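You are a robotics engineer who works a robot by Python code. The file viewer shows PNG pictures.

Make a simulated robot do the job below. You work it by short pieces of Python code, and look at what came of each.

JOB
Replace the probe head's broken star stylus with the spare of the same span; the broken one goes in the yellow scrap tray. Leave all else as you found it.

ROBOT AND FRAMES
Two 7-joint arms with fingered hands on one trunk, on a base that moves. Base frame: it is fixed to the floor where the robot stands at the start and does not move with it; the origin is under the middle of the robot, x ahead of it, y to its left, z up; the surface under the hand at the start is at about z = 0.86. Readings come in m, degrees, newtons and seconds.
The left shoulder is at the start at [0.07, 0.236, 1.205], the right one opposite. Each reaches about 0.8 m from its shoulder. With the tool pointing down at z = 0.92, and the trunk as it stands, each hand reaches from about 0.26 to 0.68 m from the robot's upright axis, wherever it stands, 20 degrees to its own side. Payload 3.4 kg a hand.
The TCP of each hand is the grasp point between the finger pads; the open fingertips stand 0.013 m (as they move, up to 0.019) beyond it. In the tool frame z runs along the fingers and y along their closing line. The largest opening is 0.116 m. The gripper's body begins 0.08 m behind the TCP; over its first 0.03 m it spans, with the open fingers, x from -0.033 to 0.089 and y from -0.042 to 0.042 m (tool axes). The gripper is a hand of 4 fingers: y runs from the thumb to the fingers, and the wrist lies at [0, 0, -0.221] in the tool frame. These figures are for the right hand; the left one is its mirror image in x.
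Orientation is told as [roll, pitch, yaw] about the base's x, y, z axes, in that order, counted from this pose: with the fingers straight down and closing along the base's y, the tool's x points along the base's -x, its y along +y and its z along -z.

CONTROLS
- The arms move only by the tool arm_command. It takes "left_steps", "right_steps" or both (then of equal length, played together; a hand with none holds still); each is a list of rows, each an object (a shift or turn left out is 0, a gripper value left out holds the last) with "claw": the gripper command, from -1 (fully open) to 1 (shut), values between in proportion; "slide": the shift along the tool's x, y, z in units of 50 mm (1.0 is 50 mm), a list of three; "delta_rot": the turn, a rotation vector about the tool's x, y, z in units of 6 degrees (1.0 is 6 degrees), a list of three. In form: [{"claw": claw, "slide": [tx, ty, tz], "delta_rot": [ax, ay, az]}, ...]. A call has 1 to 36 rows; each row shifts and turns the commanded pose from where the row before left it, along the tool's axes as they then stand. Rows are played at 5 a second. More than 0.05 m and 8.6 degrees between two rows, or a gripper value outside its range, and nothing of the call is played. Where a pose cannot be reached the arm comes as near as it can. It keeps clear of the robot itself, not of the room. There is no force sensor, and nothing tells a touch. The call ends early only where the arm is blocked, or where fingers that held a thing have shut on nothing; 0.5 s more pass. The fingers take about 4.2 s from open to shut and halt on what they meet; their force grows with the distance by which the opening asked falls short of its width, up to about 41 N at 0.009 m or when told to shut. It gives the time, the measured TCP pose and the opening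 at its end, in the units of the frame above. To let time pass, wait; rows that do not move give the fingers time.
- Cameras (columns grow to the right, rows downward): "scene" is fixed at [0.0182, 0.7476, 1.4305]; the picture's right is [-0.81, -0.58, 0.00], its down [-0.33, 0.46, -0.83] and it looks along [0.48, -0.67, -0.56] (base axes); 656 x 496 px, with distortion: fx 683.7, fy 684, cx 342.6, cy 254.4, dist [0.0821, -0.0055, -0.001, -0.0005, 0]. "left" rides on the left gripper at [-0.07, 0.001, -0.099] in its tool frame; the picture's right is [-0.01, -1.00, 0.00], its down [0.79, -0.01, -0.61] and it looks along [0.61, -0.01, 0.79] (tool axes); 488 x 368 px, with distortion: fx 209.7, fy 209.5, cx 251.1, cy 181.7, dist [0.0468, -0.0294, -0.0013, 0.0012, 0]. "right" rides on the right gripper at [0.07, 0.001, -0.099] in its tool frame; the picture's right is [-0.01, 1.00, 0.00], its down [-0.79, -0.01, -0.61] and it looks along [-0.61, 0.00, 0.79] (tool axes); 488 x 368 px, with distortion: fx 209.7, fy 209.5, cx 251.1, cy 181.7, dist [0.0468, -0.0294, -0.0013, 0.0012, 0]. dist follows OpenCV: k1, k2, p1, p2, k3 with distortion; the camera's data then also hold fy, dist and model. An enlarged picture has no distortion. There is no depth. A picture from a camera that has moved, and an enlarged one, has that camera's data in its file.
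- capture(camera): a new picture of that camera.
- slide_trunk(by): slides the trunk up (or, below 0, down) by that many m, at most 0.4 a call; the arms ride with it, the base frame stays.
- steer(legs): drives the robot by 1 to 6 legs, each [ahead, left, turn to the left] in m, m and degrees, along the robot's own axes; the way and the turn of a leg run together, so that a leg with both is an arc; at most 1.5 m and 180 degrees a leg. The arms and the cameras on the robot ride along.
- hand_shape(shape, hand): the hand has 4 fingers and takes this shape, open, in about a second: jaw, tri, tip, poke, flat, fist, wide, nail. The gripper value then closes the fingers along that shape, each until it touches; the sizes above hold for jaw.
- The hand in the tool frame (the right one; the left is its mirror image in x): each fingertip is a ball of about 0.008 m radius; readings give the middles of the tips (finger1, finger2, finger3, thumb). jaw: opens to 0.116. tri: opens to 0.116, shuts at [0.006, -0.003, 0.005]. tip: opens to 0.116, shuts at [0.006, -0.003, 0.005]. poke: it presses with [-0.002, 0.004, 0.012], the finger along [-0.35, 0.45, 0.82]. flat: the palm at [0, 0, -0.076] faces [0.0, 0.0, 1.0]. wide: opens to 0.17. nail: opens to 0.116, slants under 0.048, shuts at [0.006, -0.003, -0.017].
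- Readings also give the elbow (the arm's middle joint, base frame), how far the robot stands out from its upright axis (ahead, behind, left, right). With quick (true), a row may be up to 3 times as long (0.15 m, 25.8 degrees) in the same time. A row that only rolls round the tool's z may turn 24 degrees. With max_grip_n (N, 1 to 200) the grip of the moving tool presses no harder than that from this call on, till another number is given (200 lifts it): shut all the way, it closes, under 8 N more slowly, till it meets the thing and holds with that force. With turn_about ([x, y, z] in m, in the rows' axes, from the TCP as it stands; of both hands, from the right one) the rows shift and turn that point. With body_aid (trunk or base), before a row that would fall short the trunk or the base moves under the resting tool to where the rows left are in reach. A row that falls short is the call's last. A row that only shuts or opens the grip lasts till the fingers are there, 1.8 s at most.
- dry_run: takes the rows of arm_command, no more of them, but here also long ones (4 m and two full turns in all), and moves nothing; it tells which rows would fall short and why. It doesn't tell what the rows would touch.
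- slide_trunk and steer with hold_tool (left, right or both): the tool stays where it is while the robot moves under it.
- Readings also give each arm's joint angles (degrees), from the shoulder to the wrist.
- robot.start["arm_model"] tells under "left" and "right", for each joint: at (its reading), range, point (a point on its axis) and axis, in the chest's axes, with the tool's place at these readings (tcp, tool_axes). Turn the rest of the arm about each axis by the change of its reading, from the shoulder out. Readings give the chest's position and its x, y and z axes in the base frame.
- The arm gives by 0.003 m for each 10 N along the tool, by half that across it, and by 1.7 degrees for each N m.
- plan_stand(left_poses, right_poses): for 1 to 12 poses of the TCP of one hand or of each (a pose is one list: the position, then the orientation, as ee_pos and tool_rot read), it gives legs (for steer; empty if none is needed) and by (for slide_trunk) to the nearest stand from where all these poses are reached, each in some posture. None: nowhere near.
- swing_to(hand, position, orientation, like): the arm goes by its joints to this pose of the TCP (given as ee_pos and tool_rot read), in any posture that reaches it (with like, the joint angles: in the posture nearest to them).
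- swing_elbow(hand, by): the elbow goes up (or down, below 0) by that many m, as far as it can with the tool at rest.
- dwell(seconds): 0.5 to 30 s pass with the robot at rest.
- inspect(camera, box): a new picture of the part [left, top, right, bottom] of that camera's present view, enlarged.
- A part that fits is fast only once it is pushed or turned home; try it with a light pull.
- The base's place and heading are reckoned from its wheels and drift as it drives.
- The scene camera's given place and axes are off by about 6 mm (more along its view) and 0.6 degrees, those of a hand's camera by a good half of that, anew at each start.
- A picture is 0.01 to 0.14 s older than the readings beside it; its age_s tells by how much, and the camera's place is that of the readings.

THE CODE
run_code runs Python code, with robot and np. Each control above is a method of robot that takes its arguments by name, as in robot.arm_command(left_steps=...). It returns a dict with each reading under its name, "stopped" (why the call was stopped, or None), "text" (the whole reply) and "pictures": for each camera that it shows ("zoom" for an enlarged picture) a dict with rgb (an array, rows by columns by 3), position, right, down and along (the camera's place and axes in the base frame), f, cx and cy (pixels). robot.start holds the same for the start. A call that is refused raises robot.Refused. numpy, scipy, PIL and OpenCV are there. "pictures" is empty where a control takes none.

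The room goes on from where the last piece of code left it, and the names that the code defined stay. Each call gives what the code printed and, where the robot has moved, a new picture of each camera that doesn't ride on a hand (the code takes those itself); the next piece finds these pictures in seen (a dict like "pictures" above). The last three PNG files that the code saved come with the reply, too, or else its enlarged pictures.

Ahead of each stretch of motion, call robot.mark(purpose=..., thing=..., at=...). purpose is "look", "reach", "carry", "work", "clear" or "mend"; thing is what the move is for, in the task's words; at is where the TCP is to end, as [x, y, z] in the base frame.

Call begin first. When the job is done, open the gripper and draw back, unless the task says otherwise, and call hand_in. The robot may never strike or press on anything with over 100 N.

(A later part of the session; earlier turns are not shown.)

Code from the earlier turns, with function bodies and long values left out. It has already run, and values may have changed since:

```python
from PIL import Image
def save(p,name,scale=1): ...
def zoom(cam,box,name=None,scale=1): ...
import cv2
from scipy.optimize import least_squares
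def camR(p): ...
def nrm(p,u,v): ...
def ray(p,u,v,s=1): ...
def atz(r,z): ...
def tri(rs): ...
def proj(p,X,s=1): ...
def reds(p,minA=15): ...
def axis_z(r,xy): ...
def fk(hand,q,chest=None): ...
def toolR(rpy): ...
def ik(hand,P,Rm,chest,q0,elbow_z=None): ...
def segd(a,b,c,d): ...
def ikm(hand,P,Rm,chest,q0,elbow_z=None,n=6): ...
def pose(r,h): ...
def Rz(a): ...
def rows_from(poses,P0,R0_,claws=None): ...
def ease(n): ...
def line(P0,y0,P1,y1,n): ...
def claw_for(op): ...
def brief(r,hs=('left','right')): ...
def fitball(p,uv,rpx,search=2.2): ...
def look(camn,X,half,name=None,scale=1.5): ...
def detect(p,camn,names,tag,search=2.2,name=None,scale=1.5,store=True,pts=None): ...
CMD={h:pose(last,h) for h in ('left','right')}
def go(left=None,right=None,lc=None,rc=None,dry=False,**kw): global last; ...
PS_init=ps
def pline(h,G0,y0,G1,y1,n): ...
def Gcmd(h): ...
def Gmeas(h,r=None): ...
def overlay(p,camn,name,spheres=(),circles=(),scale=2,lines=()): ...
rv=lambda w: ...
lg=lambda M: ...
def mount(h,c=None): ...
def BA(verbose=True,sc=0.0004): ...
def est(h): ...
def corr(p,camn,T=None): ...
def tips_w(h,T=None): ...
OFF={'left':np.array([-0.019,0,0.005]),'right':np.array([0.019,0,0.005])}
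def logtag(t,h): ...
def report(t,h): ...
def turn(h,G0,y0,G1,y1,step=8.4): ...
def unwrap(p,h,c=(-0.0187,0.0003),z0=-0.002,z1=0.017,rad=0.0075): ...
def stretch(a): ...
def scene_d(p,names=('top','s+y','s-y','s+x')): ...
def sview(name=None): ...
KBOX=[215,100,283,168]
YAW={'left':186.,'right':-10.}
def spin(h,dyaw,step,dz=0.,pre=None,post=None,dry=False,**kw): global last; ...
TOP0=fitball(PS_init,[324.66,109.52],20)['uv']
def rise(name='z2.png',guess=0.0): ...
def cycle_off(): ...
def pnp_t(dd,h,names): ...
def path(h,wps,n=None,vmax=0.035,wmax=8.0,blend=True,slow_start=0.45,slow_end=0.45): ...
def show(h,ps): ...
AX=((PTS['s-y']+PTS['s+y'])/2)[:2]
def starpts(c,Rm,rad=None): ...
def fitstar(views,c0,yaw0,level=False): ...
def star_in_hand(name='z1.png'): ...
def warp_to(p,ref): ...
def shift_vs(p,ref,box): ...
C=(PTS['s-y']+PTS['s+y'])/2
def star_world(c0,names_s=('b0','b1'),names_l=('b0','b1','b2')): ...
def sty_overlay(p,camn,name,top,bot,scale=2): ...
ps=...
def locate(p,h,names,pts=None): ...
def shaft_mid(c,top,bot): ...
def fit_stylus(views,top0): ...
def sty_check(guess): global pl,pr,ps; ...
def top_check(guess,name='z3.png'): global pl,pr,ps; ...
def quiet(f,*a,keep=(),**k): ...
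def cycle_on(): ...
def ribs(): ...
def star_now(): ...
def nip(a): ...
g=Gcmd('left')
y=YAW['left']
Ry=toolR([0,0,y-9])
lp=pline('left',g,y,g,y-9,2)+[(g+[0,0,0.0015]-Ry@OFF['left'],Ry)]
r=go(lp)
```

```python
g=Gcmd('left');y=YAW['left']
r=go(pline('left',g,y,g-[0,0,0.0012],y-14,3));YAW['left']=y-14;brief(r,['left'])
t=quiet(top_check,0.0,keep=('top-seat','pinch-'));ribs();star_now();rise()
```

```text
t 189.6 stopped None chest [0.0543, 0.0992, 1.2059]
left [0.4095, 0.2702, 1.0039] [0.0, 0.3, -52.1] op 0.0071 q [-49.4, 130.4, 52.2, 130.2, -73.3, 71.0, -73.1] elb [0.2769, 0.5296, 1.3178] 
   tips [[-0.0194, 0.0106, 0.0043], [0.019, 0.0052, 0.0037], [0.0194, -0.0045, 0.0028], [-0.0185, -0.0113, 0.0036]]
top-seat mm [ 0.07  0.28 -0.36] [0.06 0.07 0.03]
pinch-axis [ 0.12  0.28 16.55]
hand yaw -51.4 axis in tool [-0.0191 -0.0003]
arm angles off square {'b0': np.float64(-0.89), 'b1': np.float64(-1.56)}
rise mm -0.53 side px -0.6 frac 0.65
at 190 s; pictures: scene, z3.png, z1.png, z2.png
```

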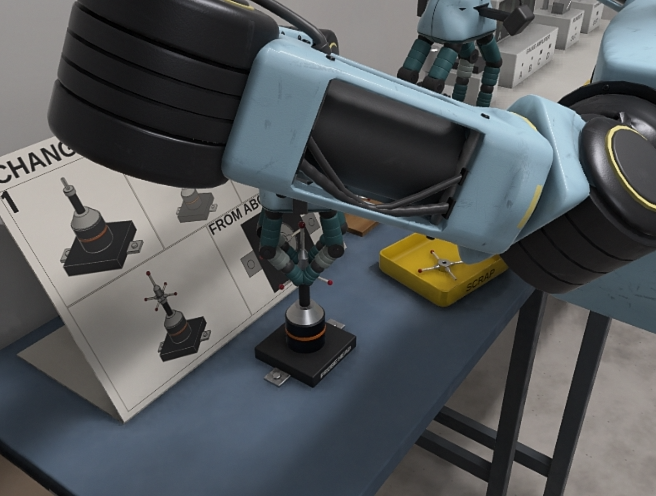

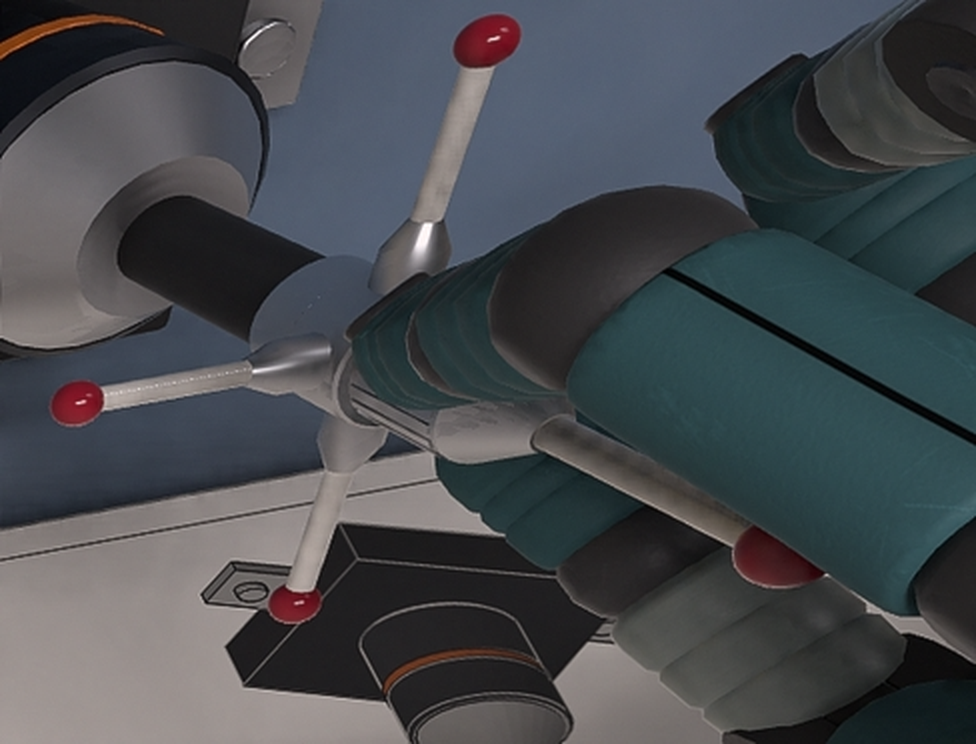

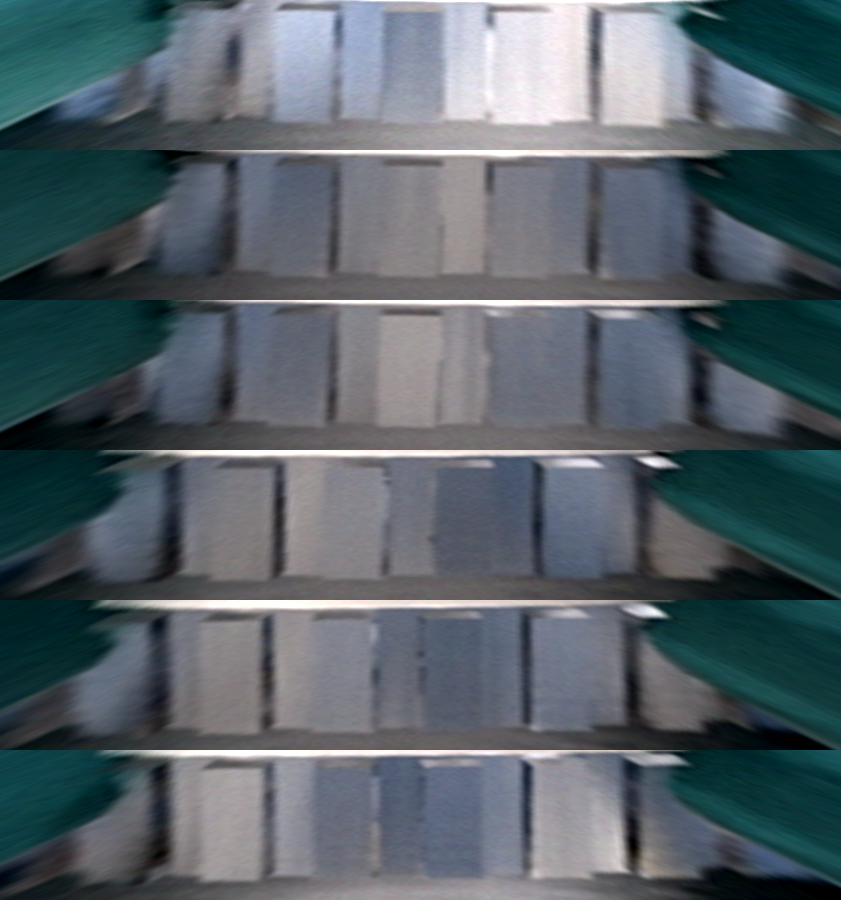

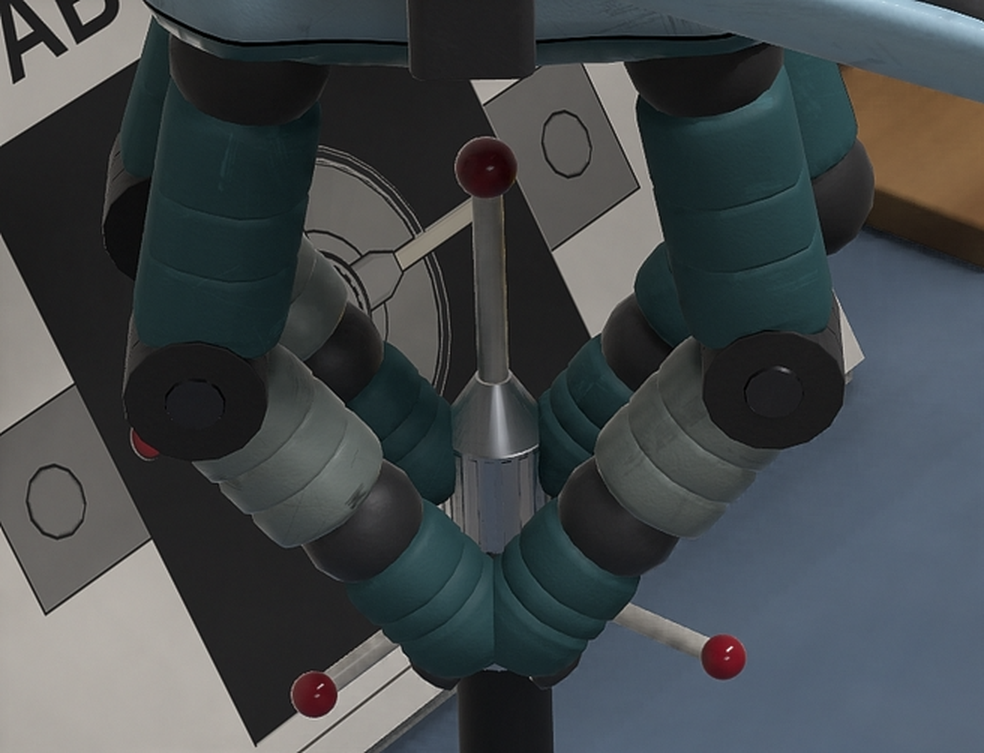

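```python
def sil(p,c0,r0,angs):
    g=p['rgb'][...,1].astype(np.float32);pts=[]
    for a in np.radians(angs):
        t=np.linspace(r0-6,r0+6,121);u=(c0[0]+t*np.cos(a)).astype(np.float32);v=(c0[1]-t*np.sin(a)).astype(np.float32)
        s=cv2.remap(g,u[None],v[None],cv2.INTER_CUBIC)[0];lo,hi=s[:15].mean(),s[-15:].mean()
        if hi-lo<50: continue
        k=np.argmax(s>(lo+hi)/2);tt=np.interp((lo+hi)/2,s[k-1:k+1],t[k-1:k+1]);pts.append([c0[0]+tt*np.cos(a),c0[1]-tt*np.sin(a)])
    pts=np.array(pts);s=least_squares(lambda x:(np.linalg.norm(pts-x[:2],axis=1)-x[2])/0.15,[*c0,r0],loss='cauchy');return s.x,len(pts)
A=np.arange(-50,231,5)
pn=sview()
print(sil(PS_init,TOP0,20.5,A),sil(pn,TOP0+[0,1],20.5,A))
crop=lambda p:np.array(Image.fromarray(p['rgb'][80:390,270:390]).resize((360,930),Image.LANCZOS))
Image.fromarray(np.hstack([crop(PS_init),crop(pn)])).save('z2.png')
PK=[zoom('left',KBOX,'z1.png',2)]
```

```text
(array([324.9234, 110.8654,  18.8366]), 20) (array([324.5408, 111.4309,  19.2587]), 23)
at 190 s; pictures: z2.png, z1.png
```

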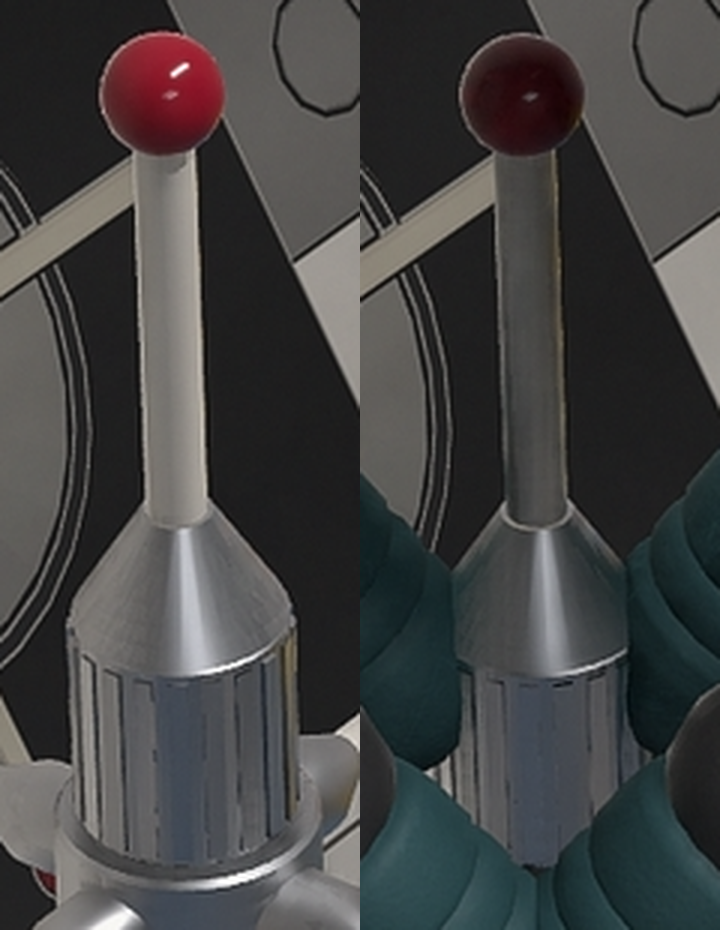

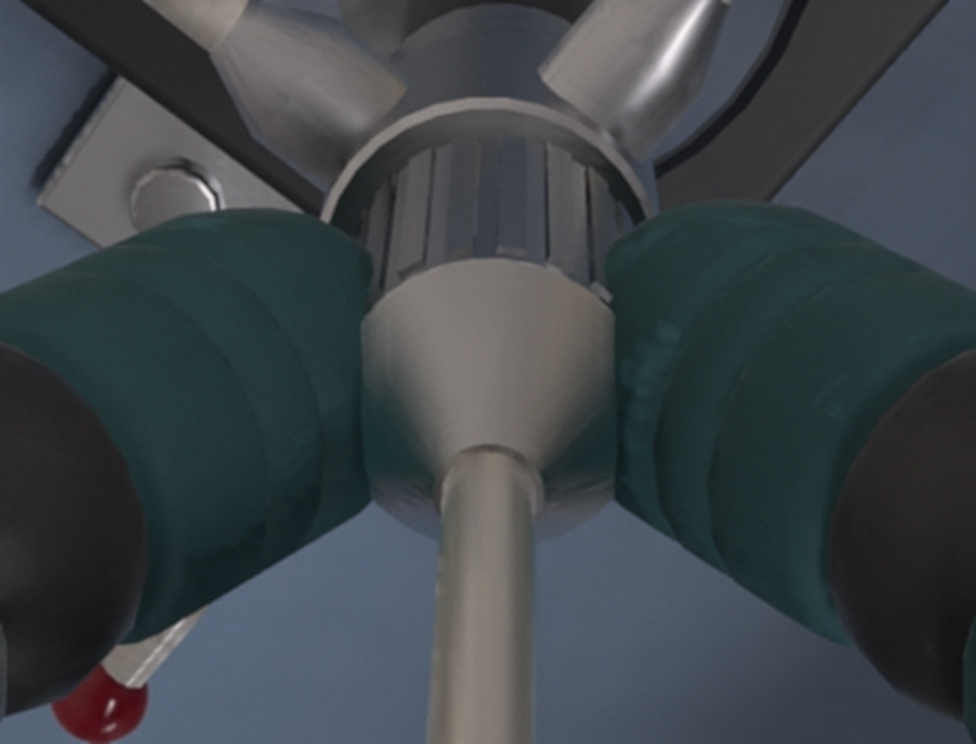

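```python
def nip2(a):
    g=Gcmd('left');y=YAW['left'];r=go(turn('left',g,y,g,y-a,step=7));YAW['left']=y-a;brief(r,['left']);print('cmd yaw',YAW['left'])
    t=quiet(top_check,0.0,keep=('top-seat','pinch-'));star_now();print(sil(ps,TOP0+[0,1],20.5,A))
    PK.append(zoom('left',KBOX,'z3.png',2));PN.append(ps)
    Image.fromarray(np.vstack([stretch(unwrap(p,'left',(-0.0191,-0.0003),z0=-0.001,z1=0.018)) for p in PK])).save('z1.png')
    Image.fromarray(np.hstack([crop(p) for p in PN[-3:]])).save('z2.png')
PN=[PS_init,pn]
nip2(26)
```

```text
t 191.2 stopped None chest [0.051, 0.1, 1.2056]
left [0.4171, 0.2726, 1.0054] [0.1, 0.2, -77.9] op 0.0071 q [-50.7, 129.9, 53.0, 128.8, -73.8, 71.7, -100.0] elb [0.2787, 0.5332, 1.3139] 
   tips [[-0.0194, 0.0106, 0.0043], [0.019, 0.0052, 0.0037], [0.0194, -0.0045, 0.0028], [-0.0201, -0.0109, 0.0038]]
cmd yaw -78.0
top-seat mm [ 0.19  0.12 -0.4 ] [0.16 0.18 0.08]
pinch-axis [ 0.29  0.28 16.55]
arm angles off square {'b0': np.float64(-0.91), 'b1': np.float64(-1.74)}
Traceback (most recent call last):
  File "code64", line 9, in <module>
    nip2(26)
    ~~~~^^^^
  File "code64", line 4, in nip2
    t=quiet(top_check,0.0,keep=('top-seat','pinch-'));star_now();print(sil(ps,TOP0+[0,1],20.5,A))
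                                                                       ~~~^^^^^^^^^^^^^^^^^^^^^^
  File "code63", line 9, in sil
    pts=np.array(pts);s=least_squares(lambda x:(np.linalg.norm(pts-x[:2],axis=1)-x[2])/0.15,[*c0,r0],loss='cauchy');return s.x,len(pts)
                        ~~~~~~~~~~~~~^^^^^^^^^^^^^^^^^^^^^^^^^^^^^^^^^^^^^^^^^^^^^^^^^^^^^^^^^^^^^^^^^^^^^^^^^^^^^^
  File "code63", line 9, in <lambda>
    pts=np.array(pts);s=least_squares(lambda x:(np.linalg.norm(pts-x[:2],axis=1)-x[2])/0.15,[*c0,r0],loss='cauchy');return s.x,len(pts)
                                                               ~~~^~~~~~
ValueError: operands could not be broadcast together with shapes (0,) (2,)
at 191 s; pictures: scene, z2.png, z1.png, z3.png
```

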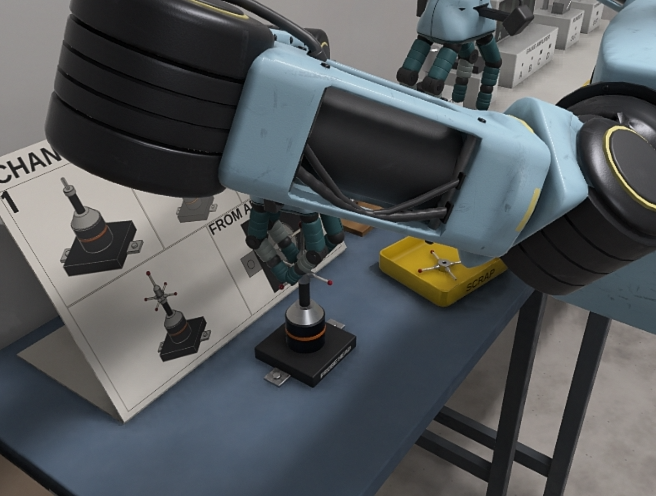

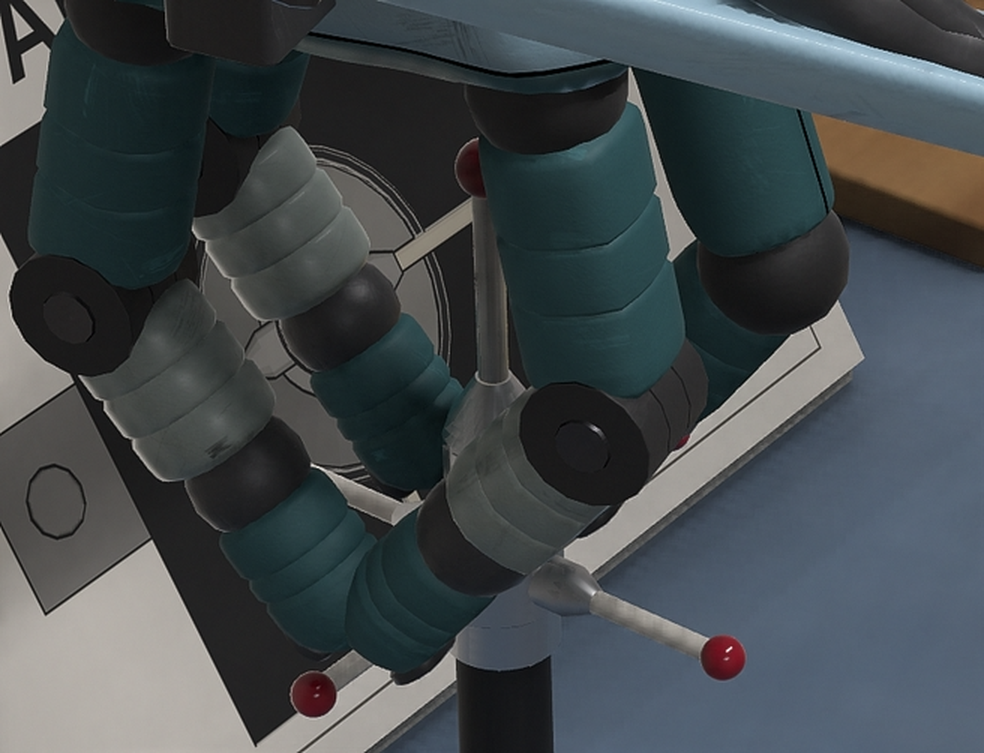

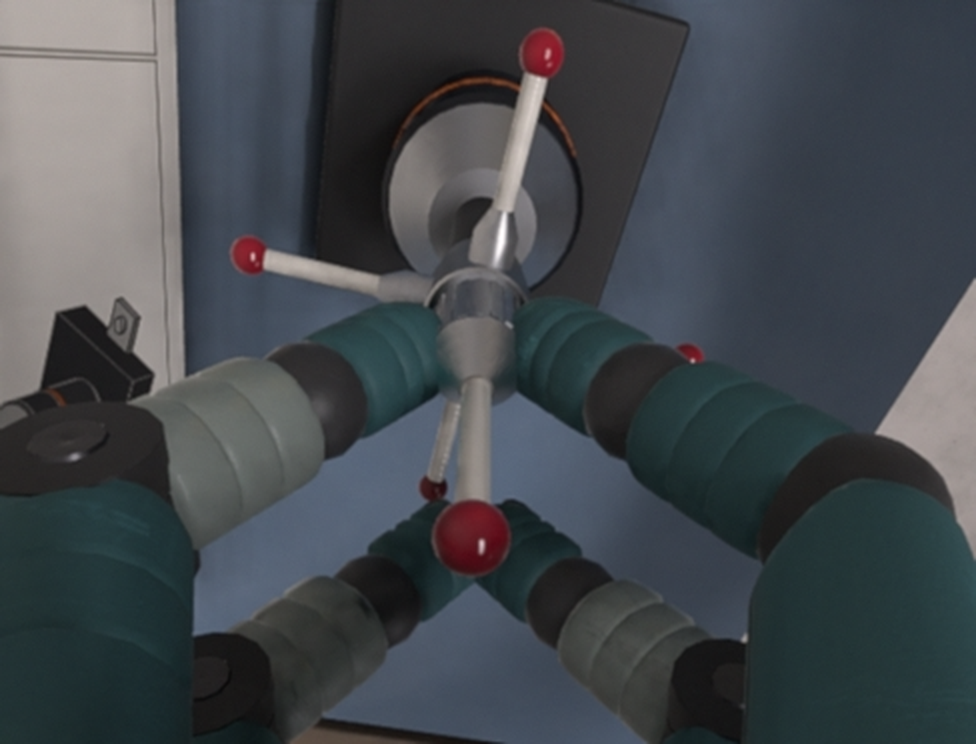

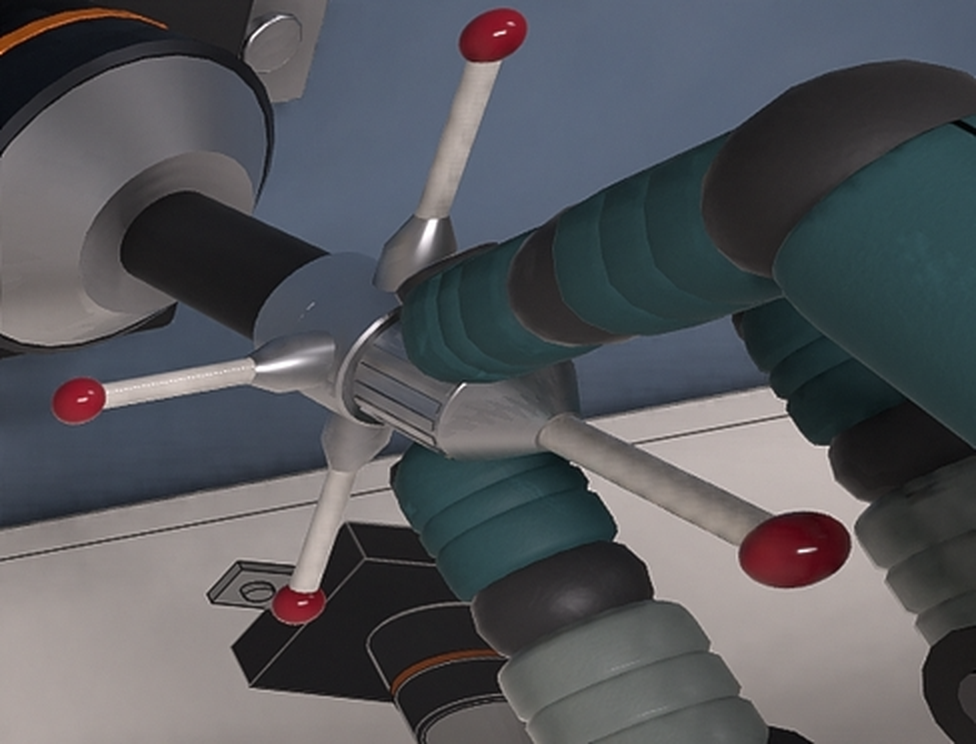

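```python
PK.append(zoom('left',KBOX,'z3.png',2))
Image.fromarray(np.vstack([stretch(unwrap(p,'left',(-0.0191,-0.0003),z0=-0.001,z1=0.018)) for p in PK])).save('z1.png')
```

```text
at 191 s; pictures: z3.png, z1.png
```

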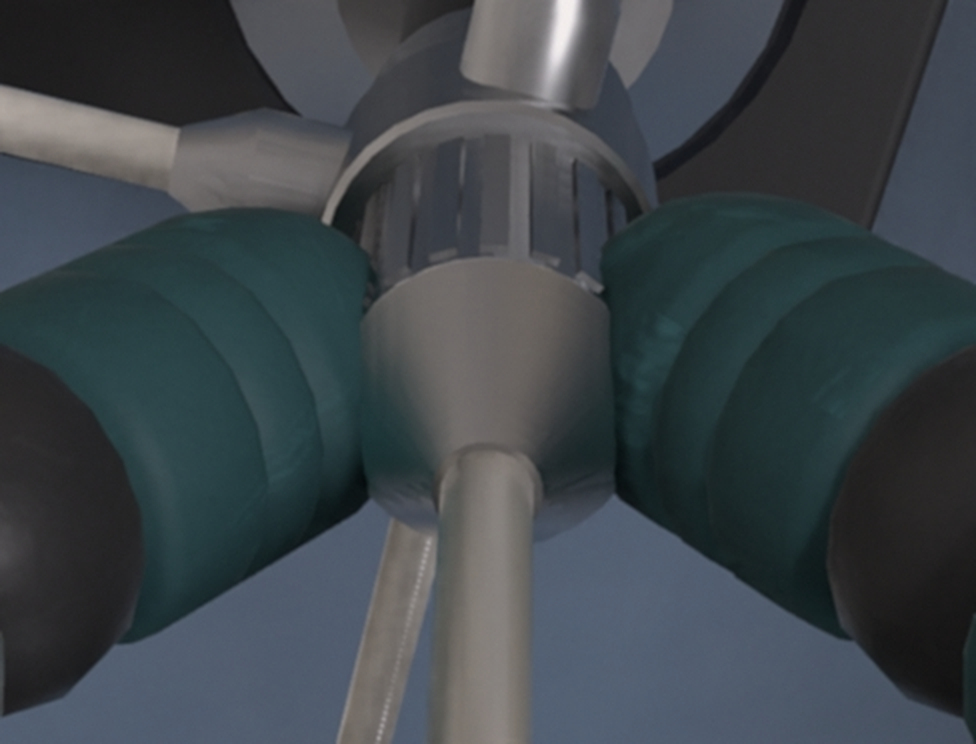

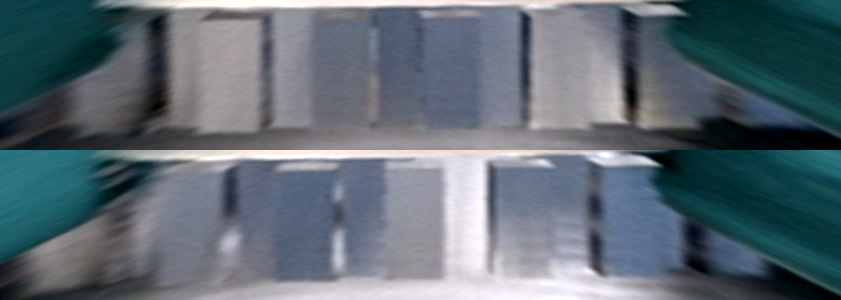

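```python
def nip2(a):
    g=Gcmd('left');y=YAW['left'];r=go(turn('left',g,y,g,y-a,step=7));YAW['left']=y-a;brief(r,['left']);print('cmd yaw',YAW['left'])
    t=quiet(top_check,0.0,'z2.png',keep=('top-seat','pinch-','shift'));star_now()
    PK.append(zoom('left',KBOX,'z3.png',2))
    Image.fromarray(np.vstack([stretch(unwrap(p,'left',(-0.0191,-0.0003),z0=-0.001,z1=0.018)) for p in PK])).save('z1.png')
nip2(9)
```

```text
t 192.4 stopped None chest [0.0518, 0.0997, 1.2052]
left [0.4189, 0.2741, 1.0041] [0.0, -0.3, -86.9] op 0.0071 q [-49.3, 130.5, 51.4, 128.0, -72.7, 70.5, -110.1] elb [0.2769, 0.5279, 1.3195] 
   tips [[-0.0195, 0.0121, 0.0039], [0.019, 0.0052, 0.0037], [0.0194, -0.0045, 0.0028], [-0.0201, -0.0109, 0.0038]]
cmd yaw -87.0
left shift [-1.61 -0.61  4.47] [ 0.07 -0.01  0.95] cost 10.2
right shift [ 1.47 -0.65  1.19] [-0.08 -0.32  0.74] cost 7.2
top-seat mm [ 0.   -0.27 -0.14] [0.16 0.16]
pinch-axis [ 0.21  0.23 16.3 ]
arm angles off square {'b0': np.float64(-0.99), 'b1': np.float64(-1.81)}
at 192 s; pictures: scene, z2.png, z3.png, z1.png
```

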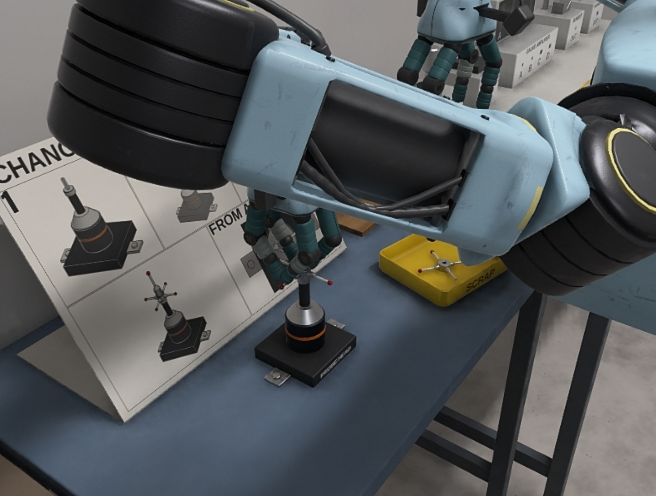

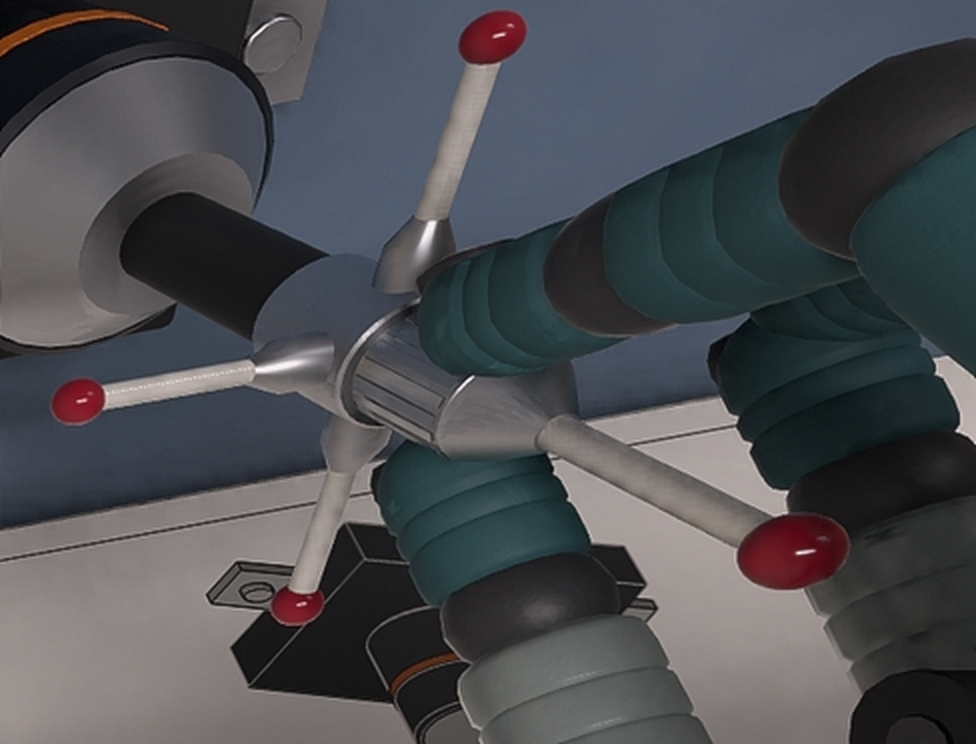

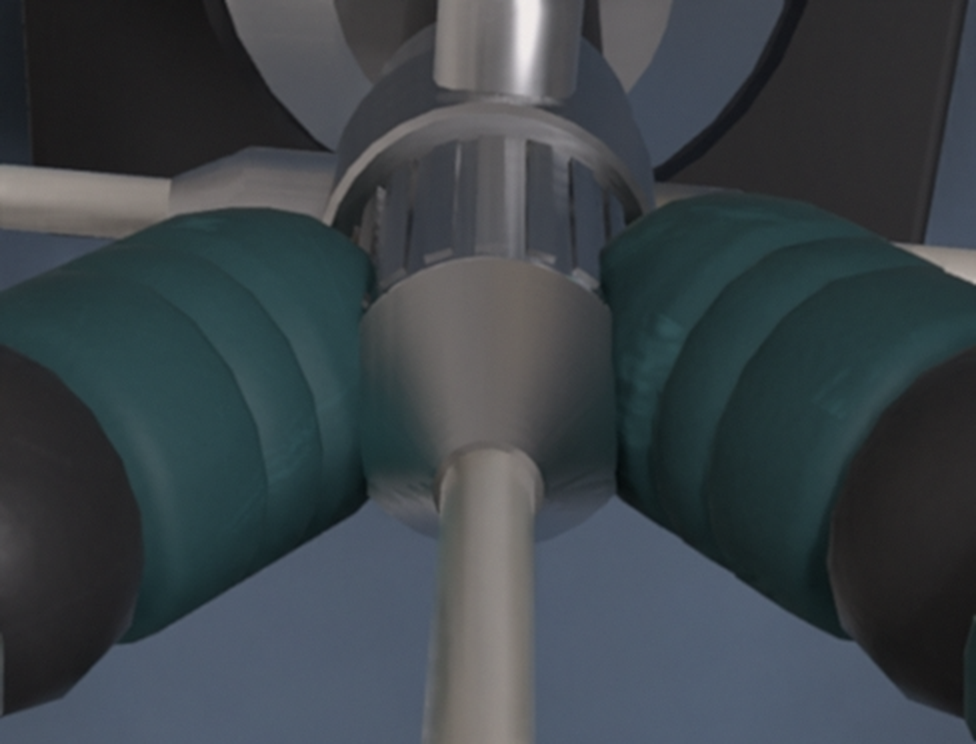

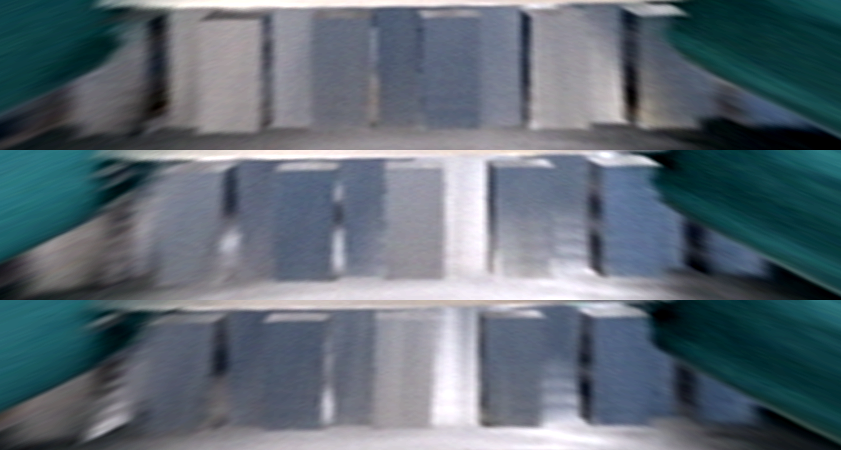

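```python
robot.mark(purpose='clear',thing='centre stylus',at=[0.39,0.38,1.16])
r=go([CMD['left']],lc=[claw_for(0.04)]);brief(r,['left'])
t=quiet(top_check,0.0,'z3.png',keep=('top-seat','pinch-','shift'));star_now()
PK.append(zoom('left',KBOX))
Image.fromarray(np.vstack([stretch(unwrap(p,'left',(-0.0191,-0.0003),z0=-0.001,z1=0.018)) for p in PK])).save('z1.png')
```

```text
t 194.2 stopped None chest [0.053, 0.1004, 1.2054]
left [0.4216, 0.2746, 1.0055] [0.0, -0.4, -87.0] op 0.0406 q [-49.2, 130.4, 51.4, 128.0, -72.7, 70.6, -110.4] elb [0.2792, 0.5321, 1.3191] 
   tips [[-0.0185, 0.0283, 0.0053], [0.0189, 0.0288, 0.0036], [0.0189, -0.0266, 0.0047], [-0.0178, -0.0281, 0.004]]
left shift [-0.58  0.36  4.98] [ 0.03 -0.06  0.79] cost 6.9
right shift [ 1.56 -0.13  1.3 ] [-0.15 -0.27  0.67] cost 5.7
top-seat mm [-0.03 -0.23 -0.07] [0.17 0.17]
pinch-axis [ 1.18  1.2  16.83]
arm angles off square {'b0': np.float64(-1.04), 'b1': np.float64(-1.56), 'b3': np.float64(-0.43)}
at 194 s; pictures: scene, z2.png, z3.png, z1.png
```

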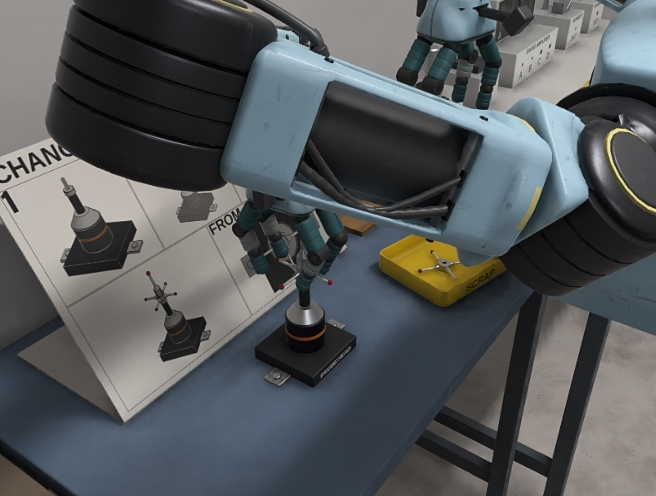

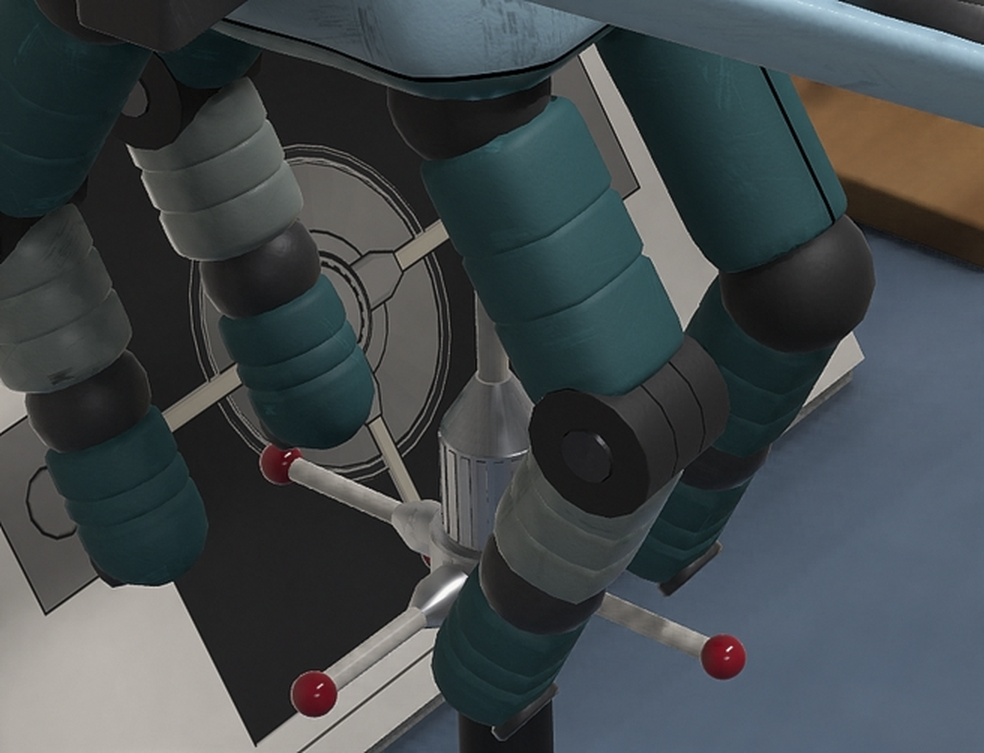

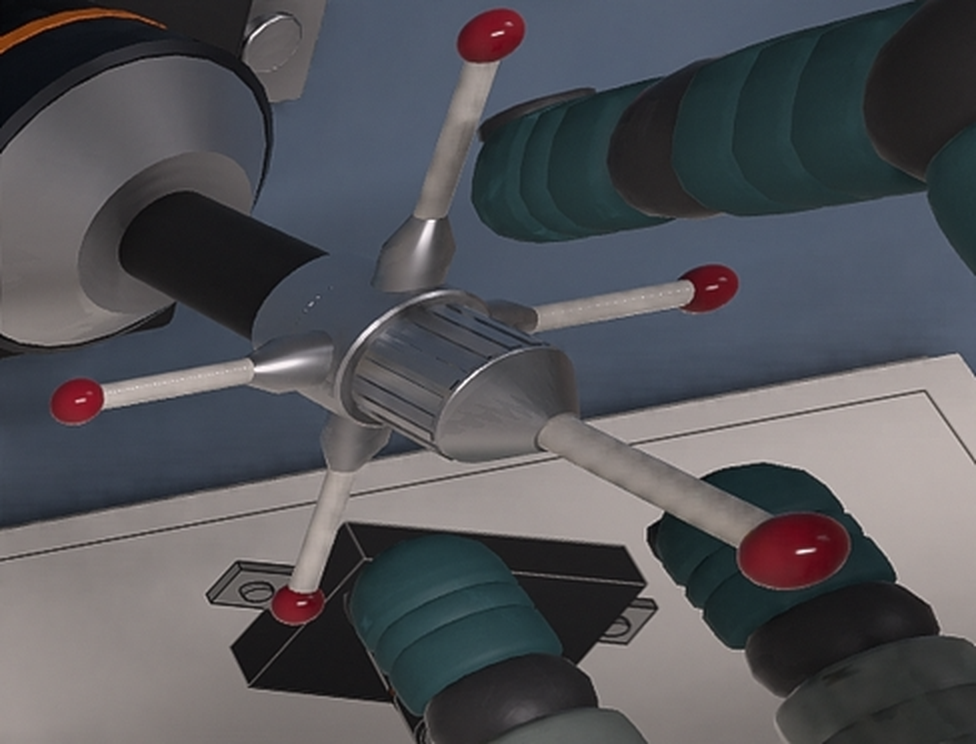

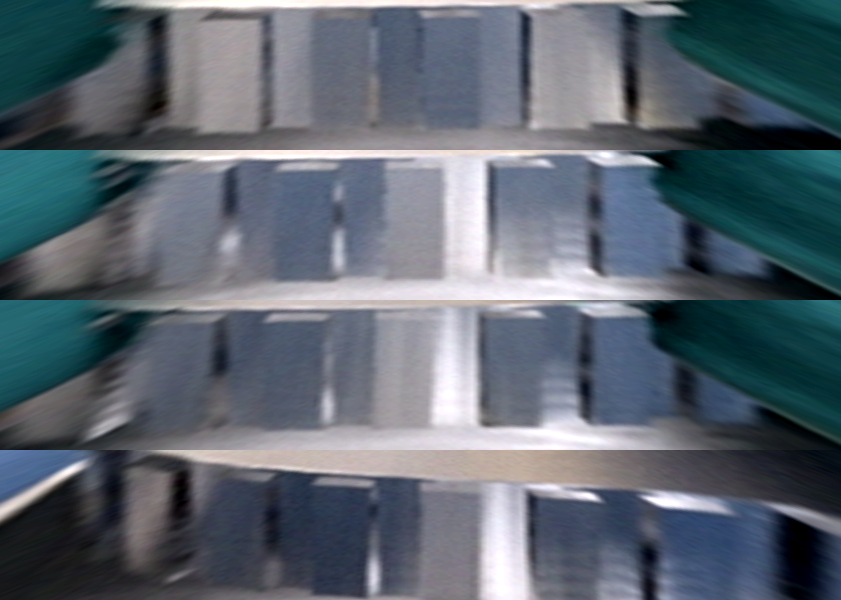

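```python
def avgpic(n=6):
    P=[sview() for _ in range(n)];q=dict(P[0]);q['rgb']=np.mean([p['rgb'] for p in P],0).astype(np.uint8);return q
pa=avgpic()
cr2=lambda p:np.array(Image.fromarray(p['rgb'][240:390,280:360]).resize((560,1050),Image.BICUBIC))
Image.fromarray(np.hstack([cr2(PS_init),cr2(pa)])).save('z2.png')
pc=corr(PS_init,'scene')
def prof(p,zc,rad,angs):
    g=cv2.cvtColor(p['rgb'],cv2.COLOR_RGB2GRAY).astype(np.float32);zz=np.linspace(-0.0015,0.0015,61);out=[]
    for a in np.radians(angs):
        uv=np.array([proj(pc,C+[rad*np.cos(a),rad*np.sin(a),zc+z]) for z in zz]).astype(np.float32);out.append(cv2.remap(g,uv[None,:,0],uv[None,:,1],cv2.INTER_CUBIC)[0])
    return zz*1e3,np.mean(out,0)
for nm,p in (('start',PS_init),('at -52',pn),('now',pa)):
    zz,s=prof(p,0.0213,0.0073,np.arange(100,150,2));k=np.argmax(s);j=np.argmax(np.gradient(s));print(nm,'bright rim at %.2f, edge at %.2f'%(zz[k],zz[j]))
```

```text
start bright rim at -0.15, edge at -0.40
at -52 bright rim at -0.25, edge at -0.45
now bright rim at -0.20, edge at -0.35
at 194 s; pictures: z2.png
```

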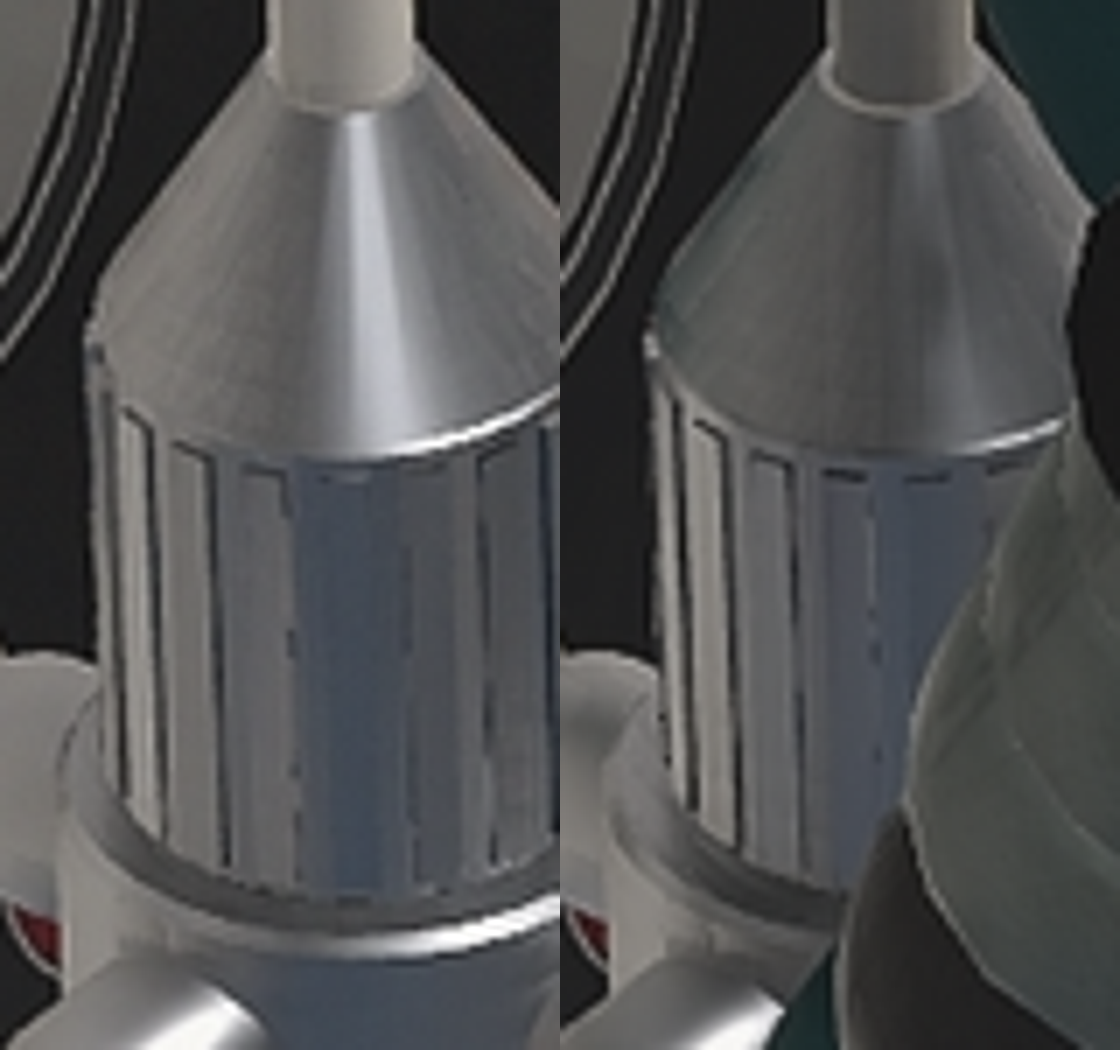

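```python
g=Gcmd('left')
lp=path('left',[(g+[0,0,0.13],-87),([0.385,0.33,1.155],-75)],slow_start=0.25,slow_end=0.35);show('left',lp)
rp=[CMD['right']]*len(lp)
if go(lp,rp,dry=True):
    robot.mark(purpose='clear',thing='probe head',at=lp[-1][0].tolist())
    r=go(lp,rp,lc=[-1]*len(lp),rc=[-1]*len(lp));YAW['left']=-75.;brief(r)
ps=sview('z2.png');star_now();rise();scene_d(ps)
zoom('scene',[315,145,520,315],'z1.png',1.5)
save(robot.capture(camera='right')['pictures']['right'],'r.png',2)
```

```text
[[  0.4227   0.2568   1.0034 -87.    ]
 [  0.4227   0.2568   1.019  -87.    ]
 [  0.4227   0.2569   1.0424 -86.9871]
 [  0.4221   0.2579   1.0735 -86.8219]
 [  0.4197   0.2627   1.1042 -86.0358]
 [  0.4117   0.2782   1.1294 -83.4985]
 [  0.3991   0.3026   1.1438 -79.4863]
 [  0.3897   0.3209   1.1513 -76.4984]
 [  0.385    0.33     1.155  -75.    ]]
every row is in reach
left fingertips at the last pose, as now bent (base frame): [[0.412, 0.336, 1.16], [0.402, 0.373, 1.161], [0.349, 0.359, 1.161], [0.357, 0.323, 1.161]]
right fingertips at the last pose, as now bent (base frame): [[0.353, 0.091, 1.12], [0.391, 0.083, 1.12], [0.373, -0.001, 1.12], [0.336, 0.007, 1.12]]
t 196.5 stopped None chest [0.0526, 0.1012, 1.2041]
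left [0.3804, 0.3477, 1.1662] [0.1, -0.2, -75.2] op 0.1158 q [-25.5, 113.4, 58.5, 125.6, -54.5, 100.1, -109.9] elb [0.1886, 0.5763, 1.3142] 
   tips [[-0.0191, 0.0665, 0.005], [0.0196, 0.0665, 0.0046], [0.0187, -0.0656, 0.005], [-0.0181, -0.0661, 0.0044]]
right [0.3628, 0.0472, 1.1258] [-0.1, -0.1, -11.8] op 0.1156 q [100.1, 29.3, -70.8, 121.5, -69.5, 105.4, -161.7] elb [0.3641, -0.2458, 1.2556] 
   tips [[0.0189, 0.0659, 0.0052], [-0.0193, 0.0655, 0.0039], [-0.0193, -0.0659, 0.0045], [0.0193, -0.0662, 0.0053]]
arm angles off square {}
top not found
   top none [324.6 109.6]
   s+y none [213.6 462.3]
   s-y none [445.1 284. ]
   s+x none [187.4 308.2]
at 196 s; pictures: scene, z2.png, z1.png, r.png
```

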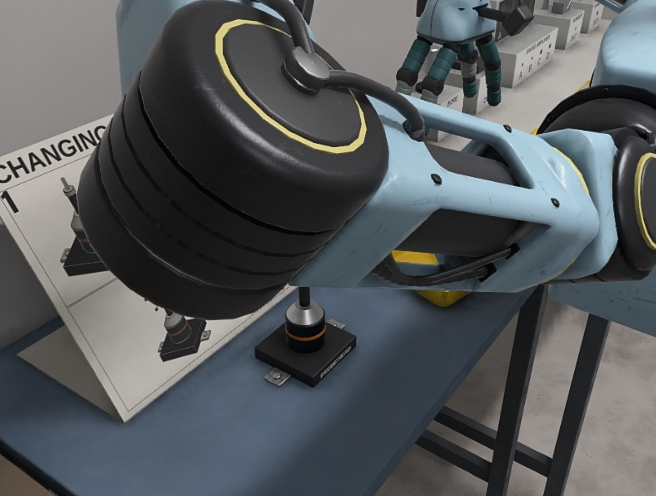

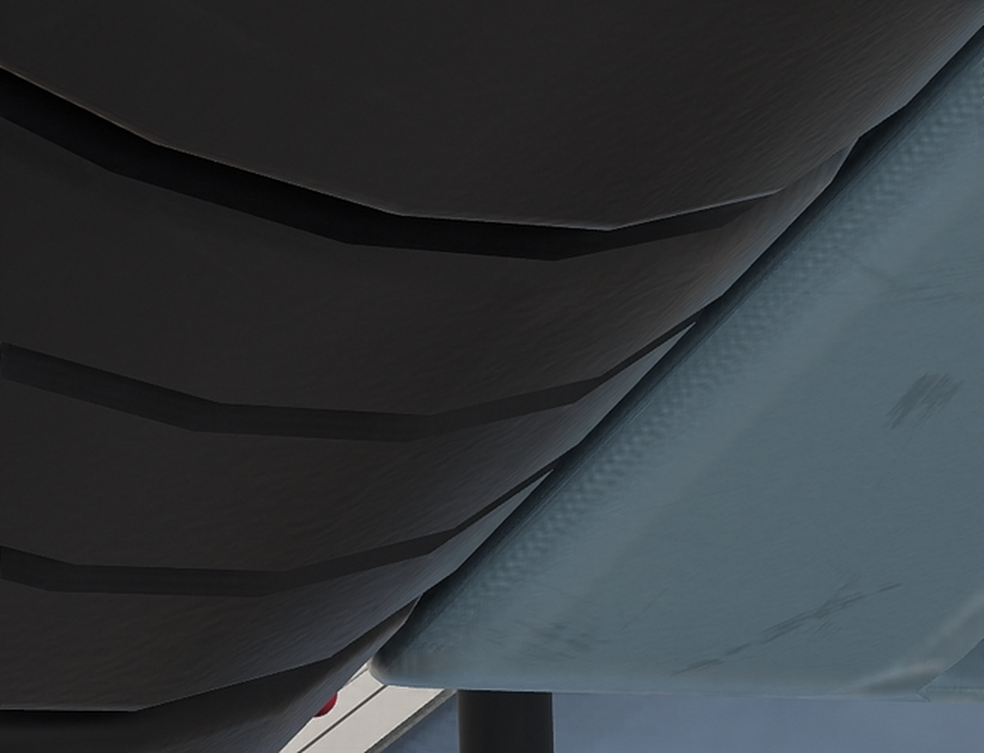

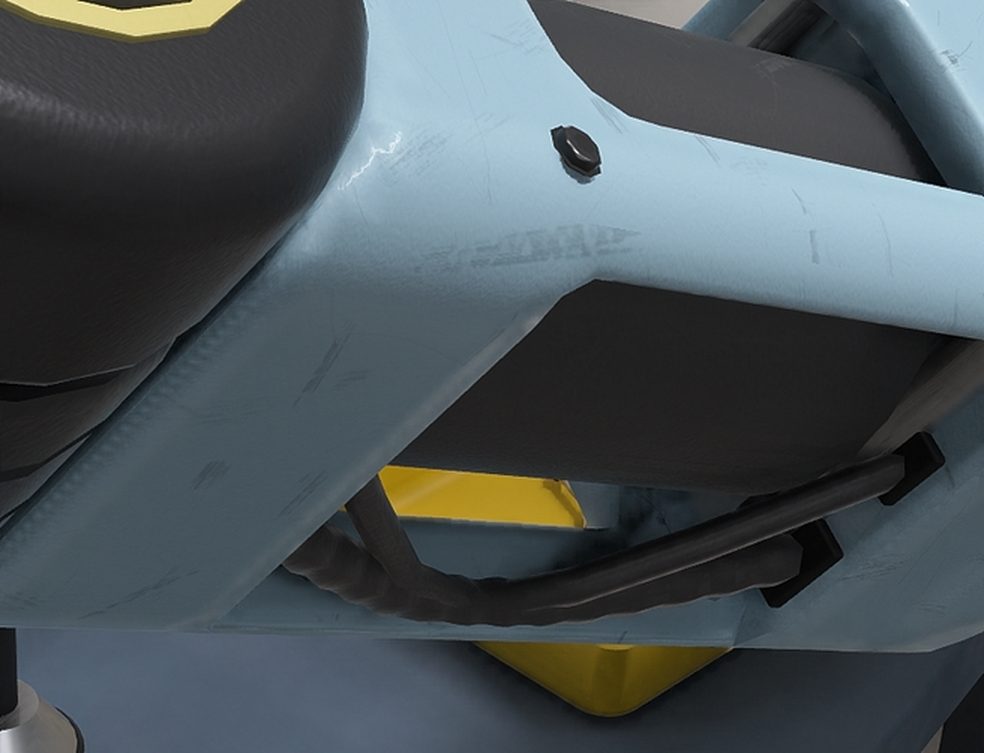

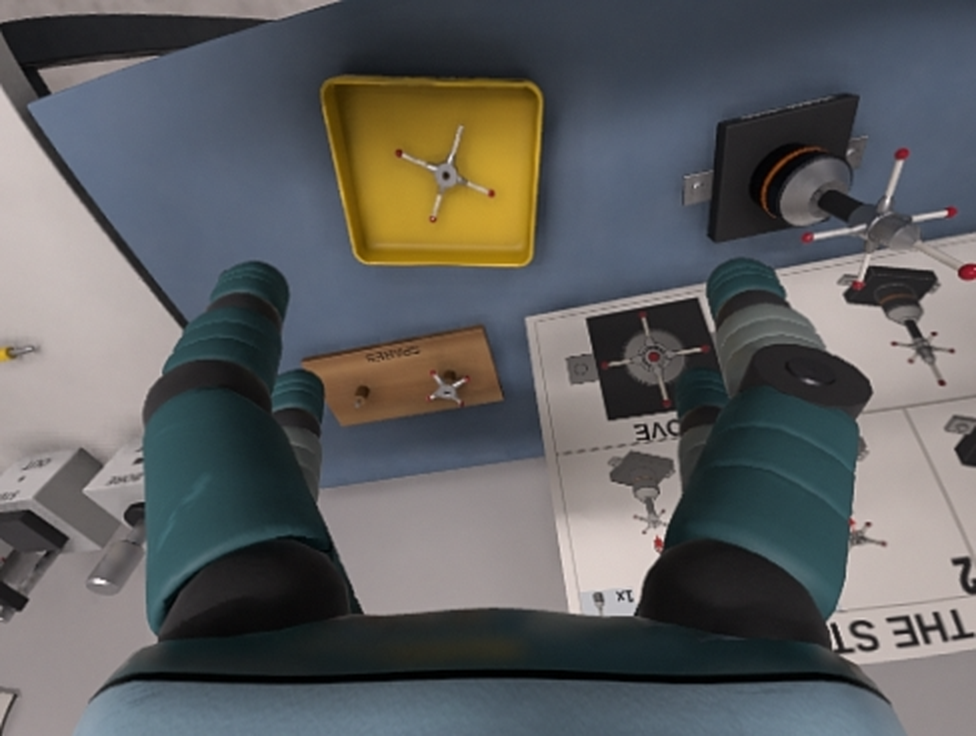

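```python
pr=look('right',[*AX,1.0],0.07,'z1.png',2)
save(robot.capture(camera='left')['pictures']['left'],'l.png',2)
```

```text
at 196 s; pictures: z1.png, l.png
```

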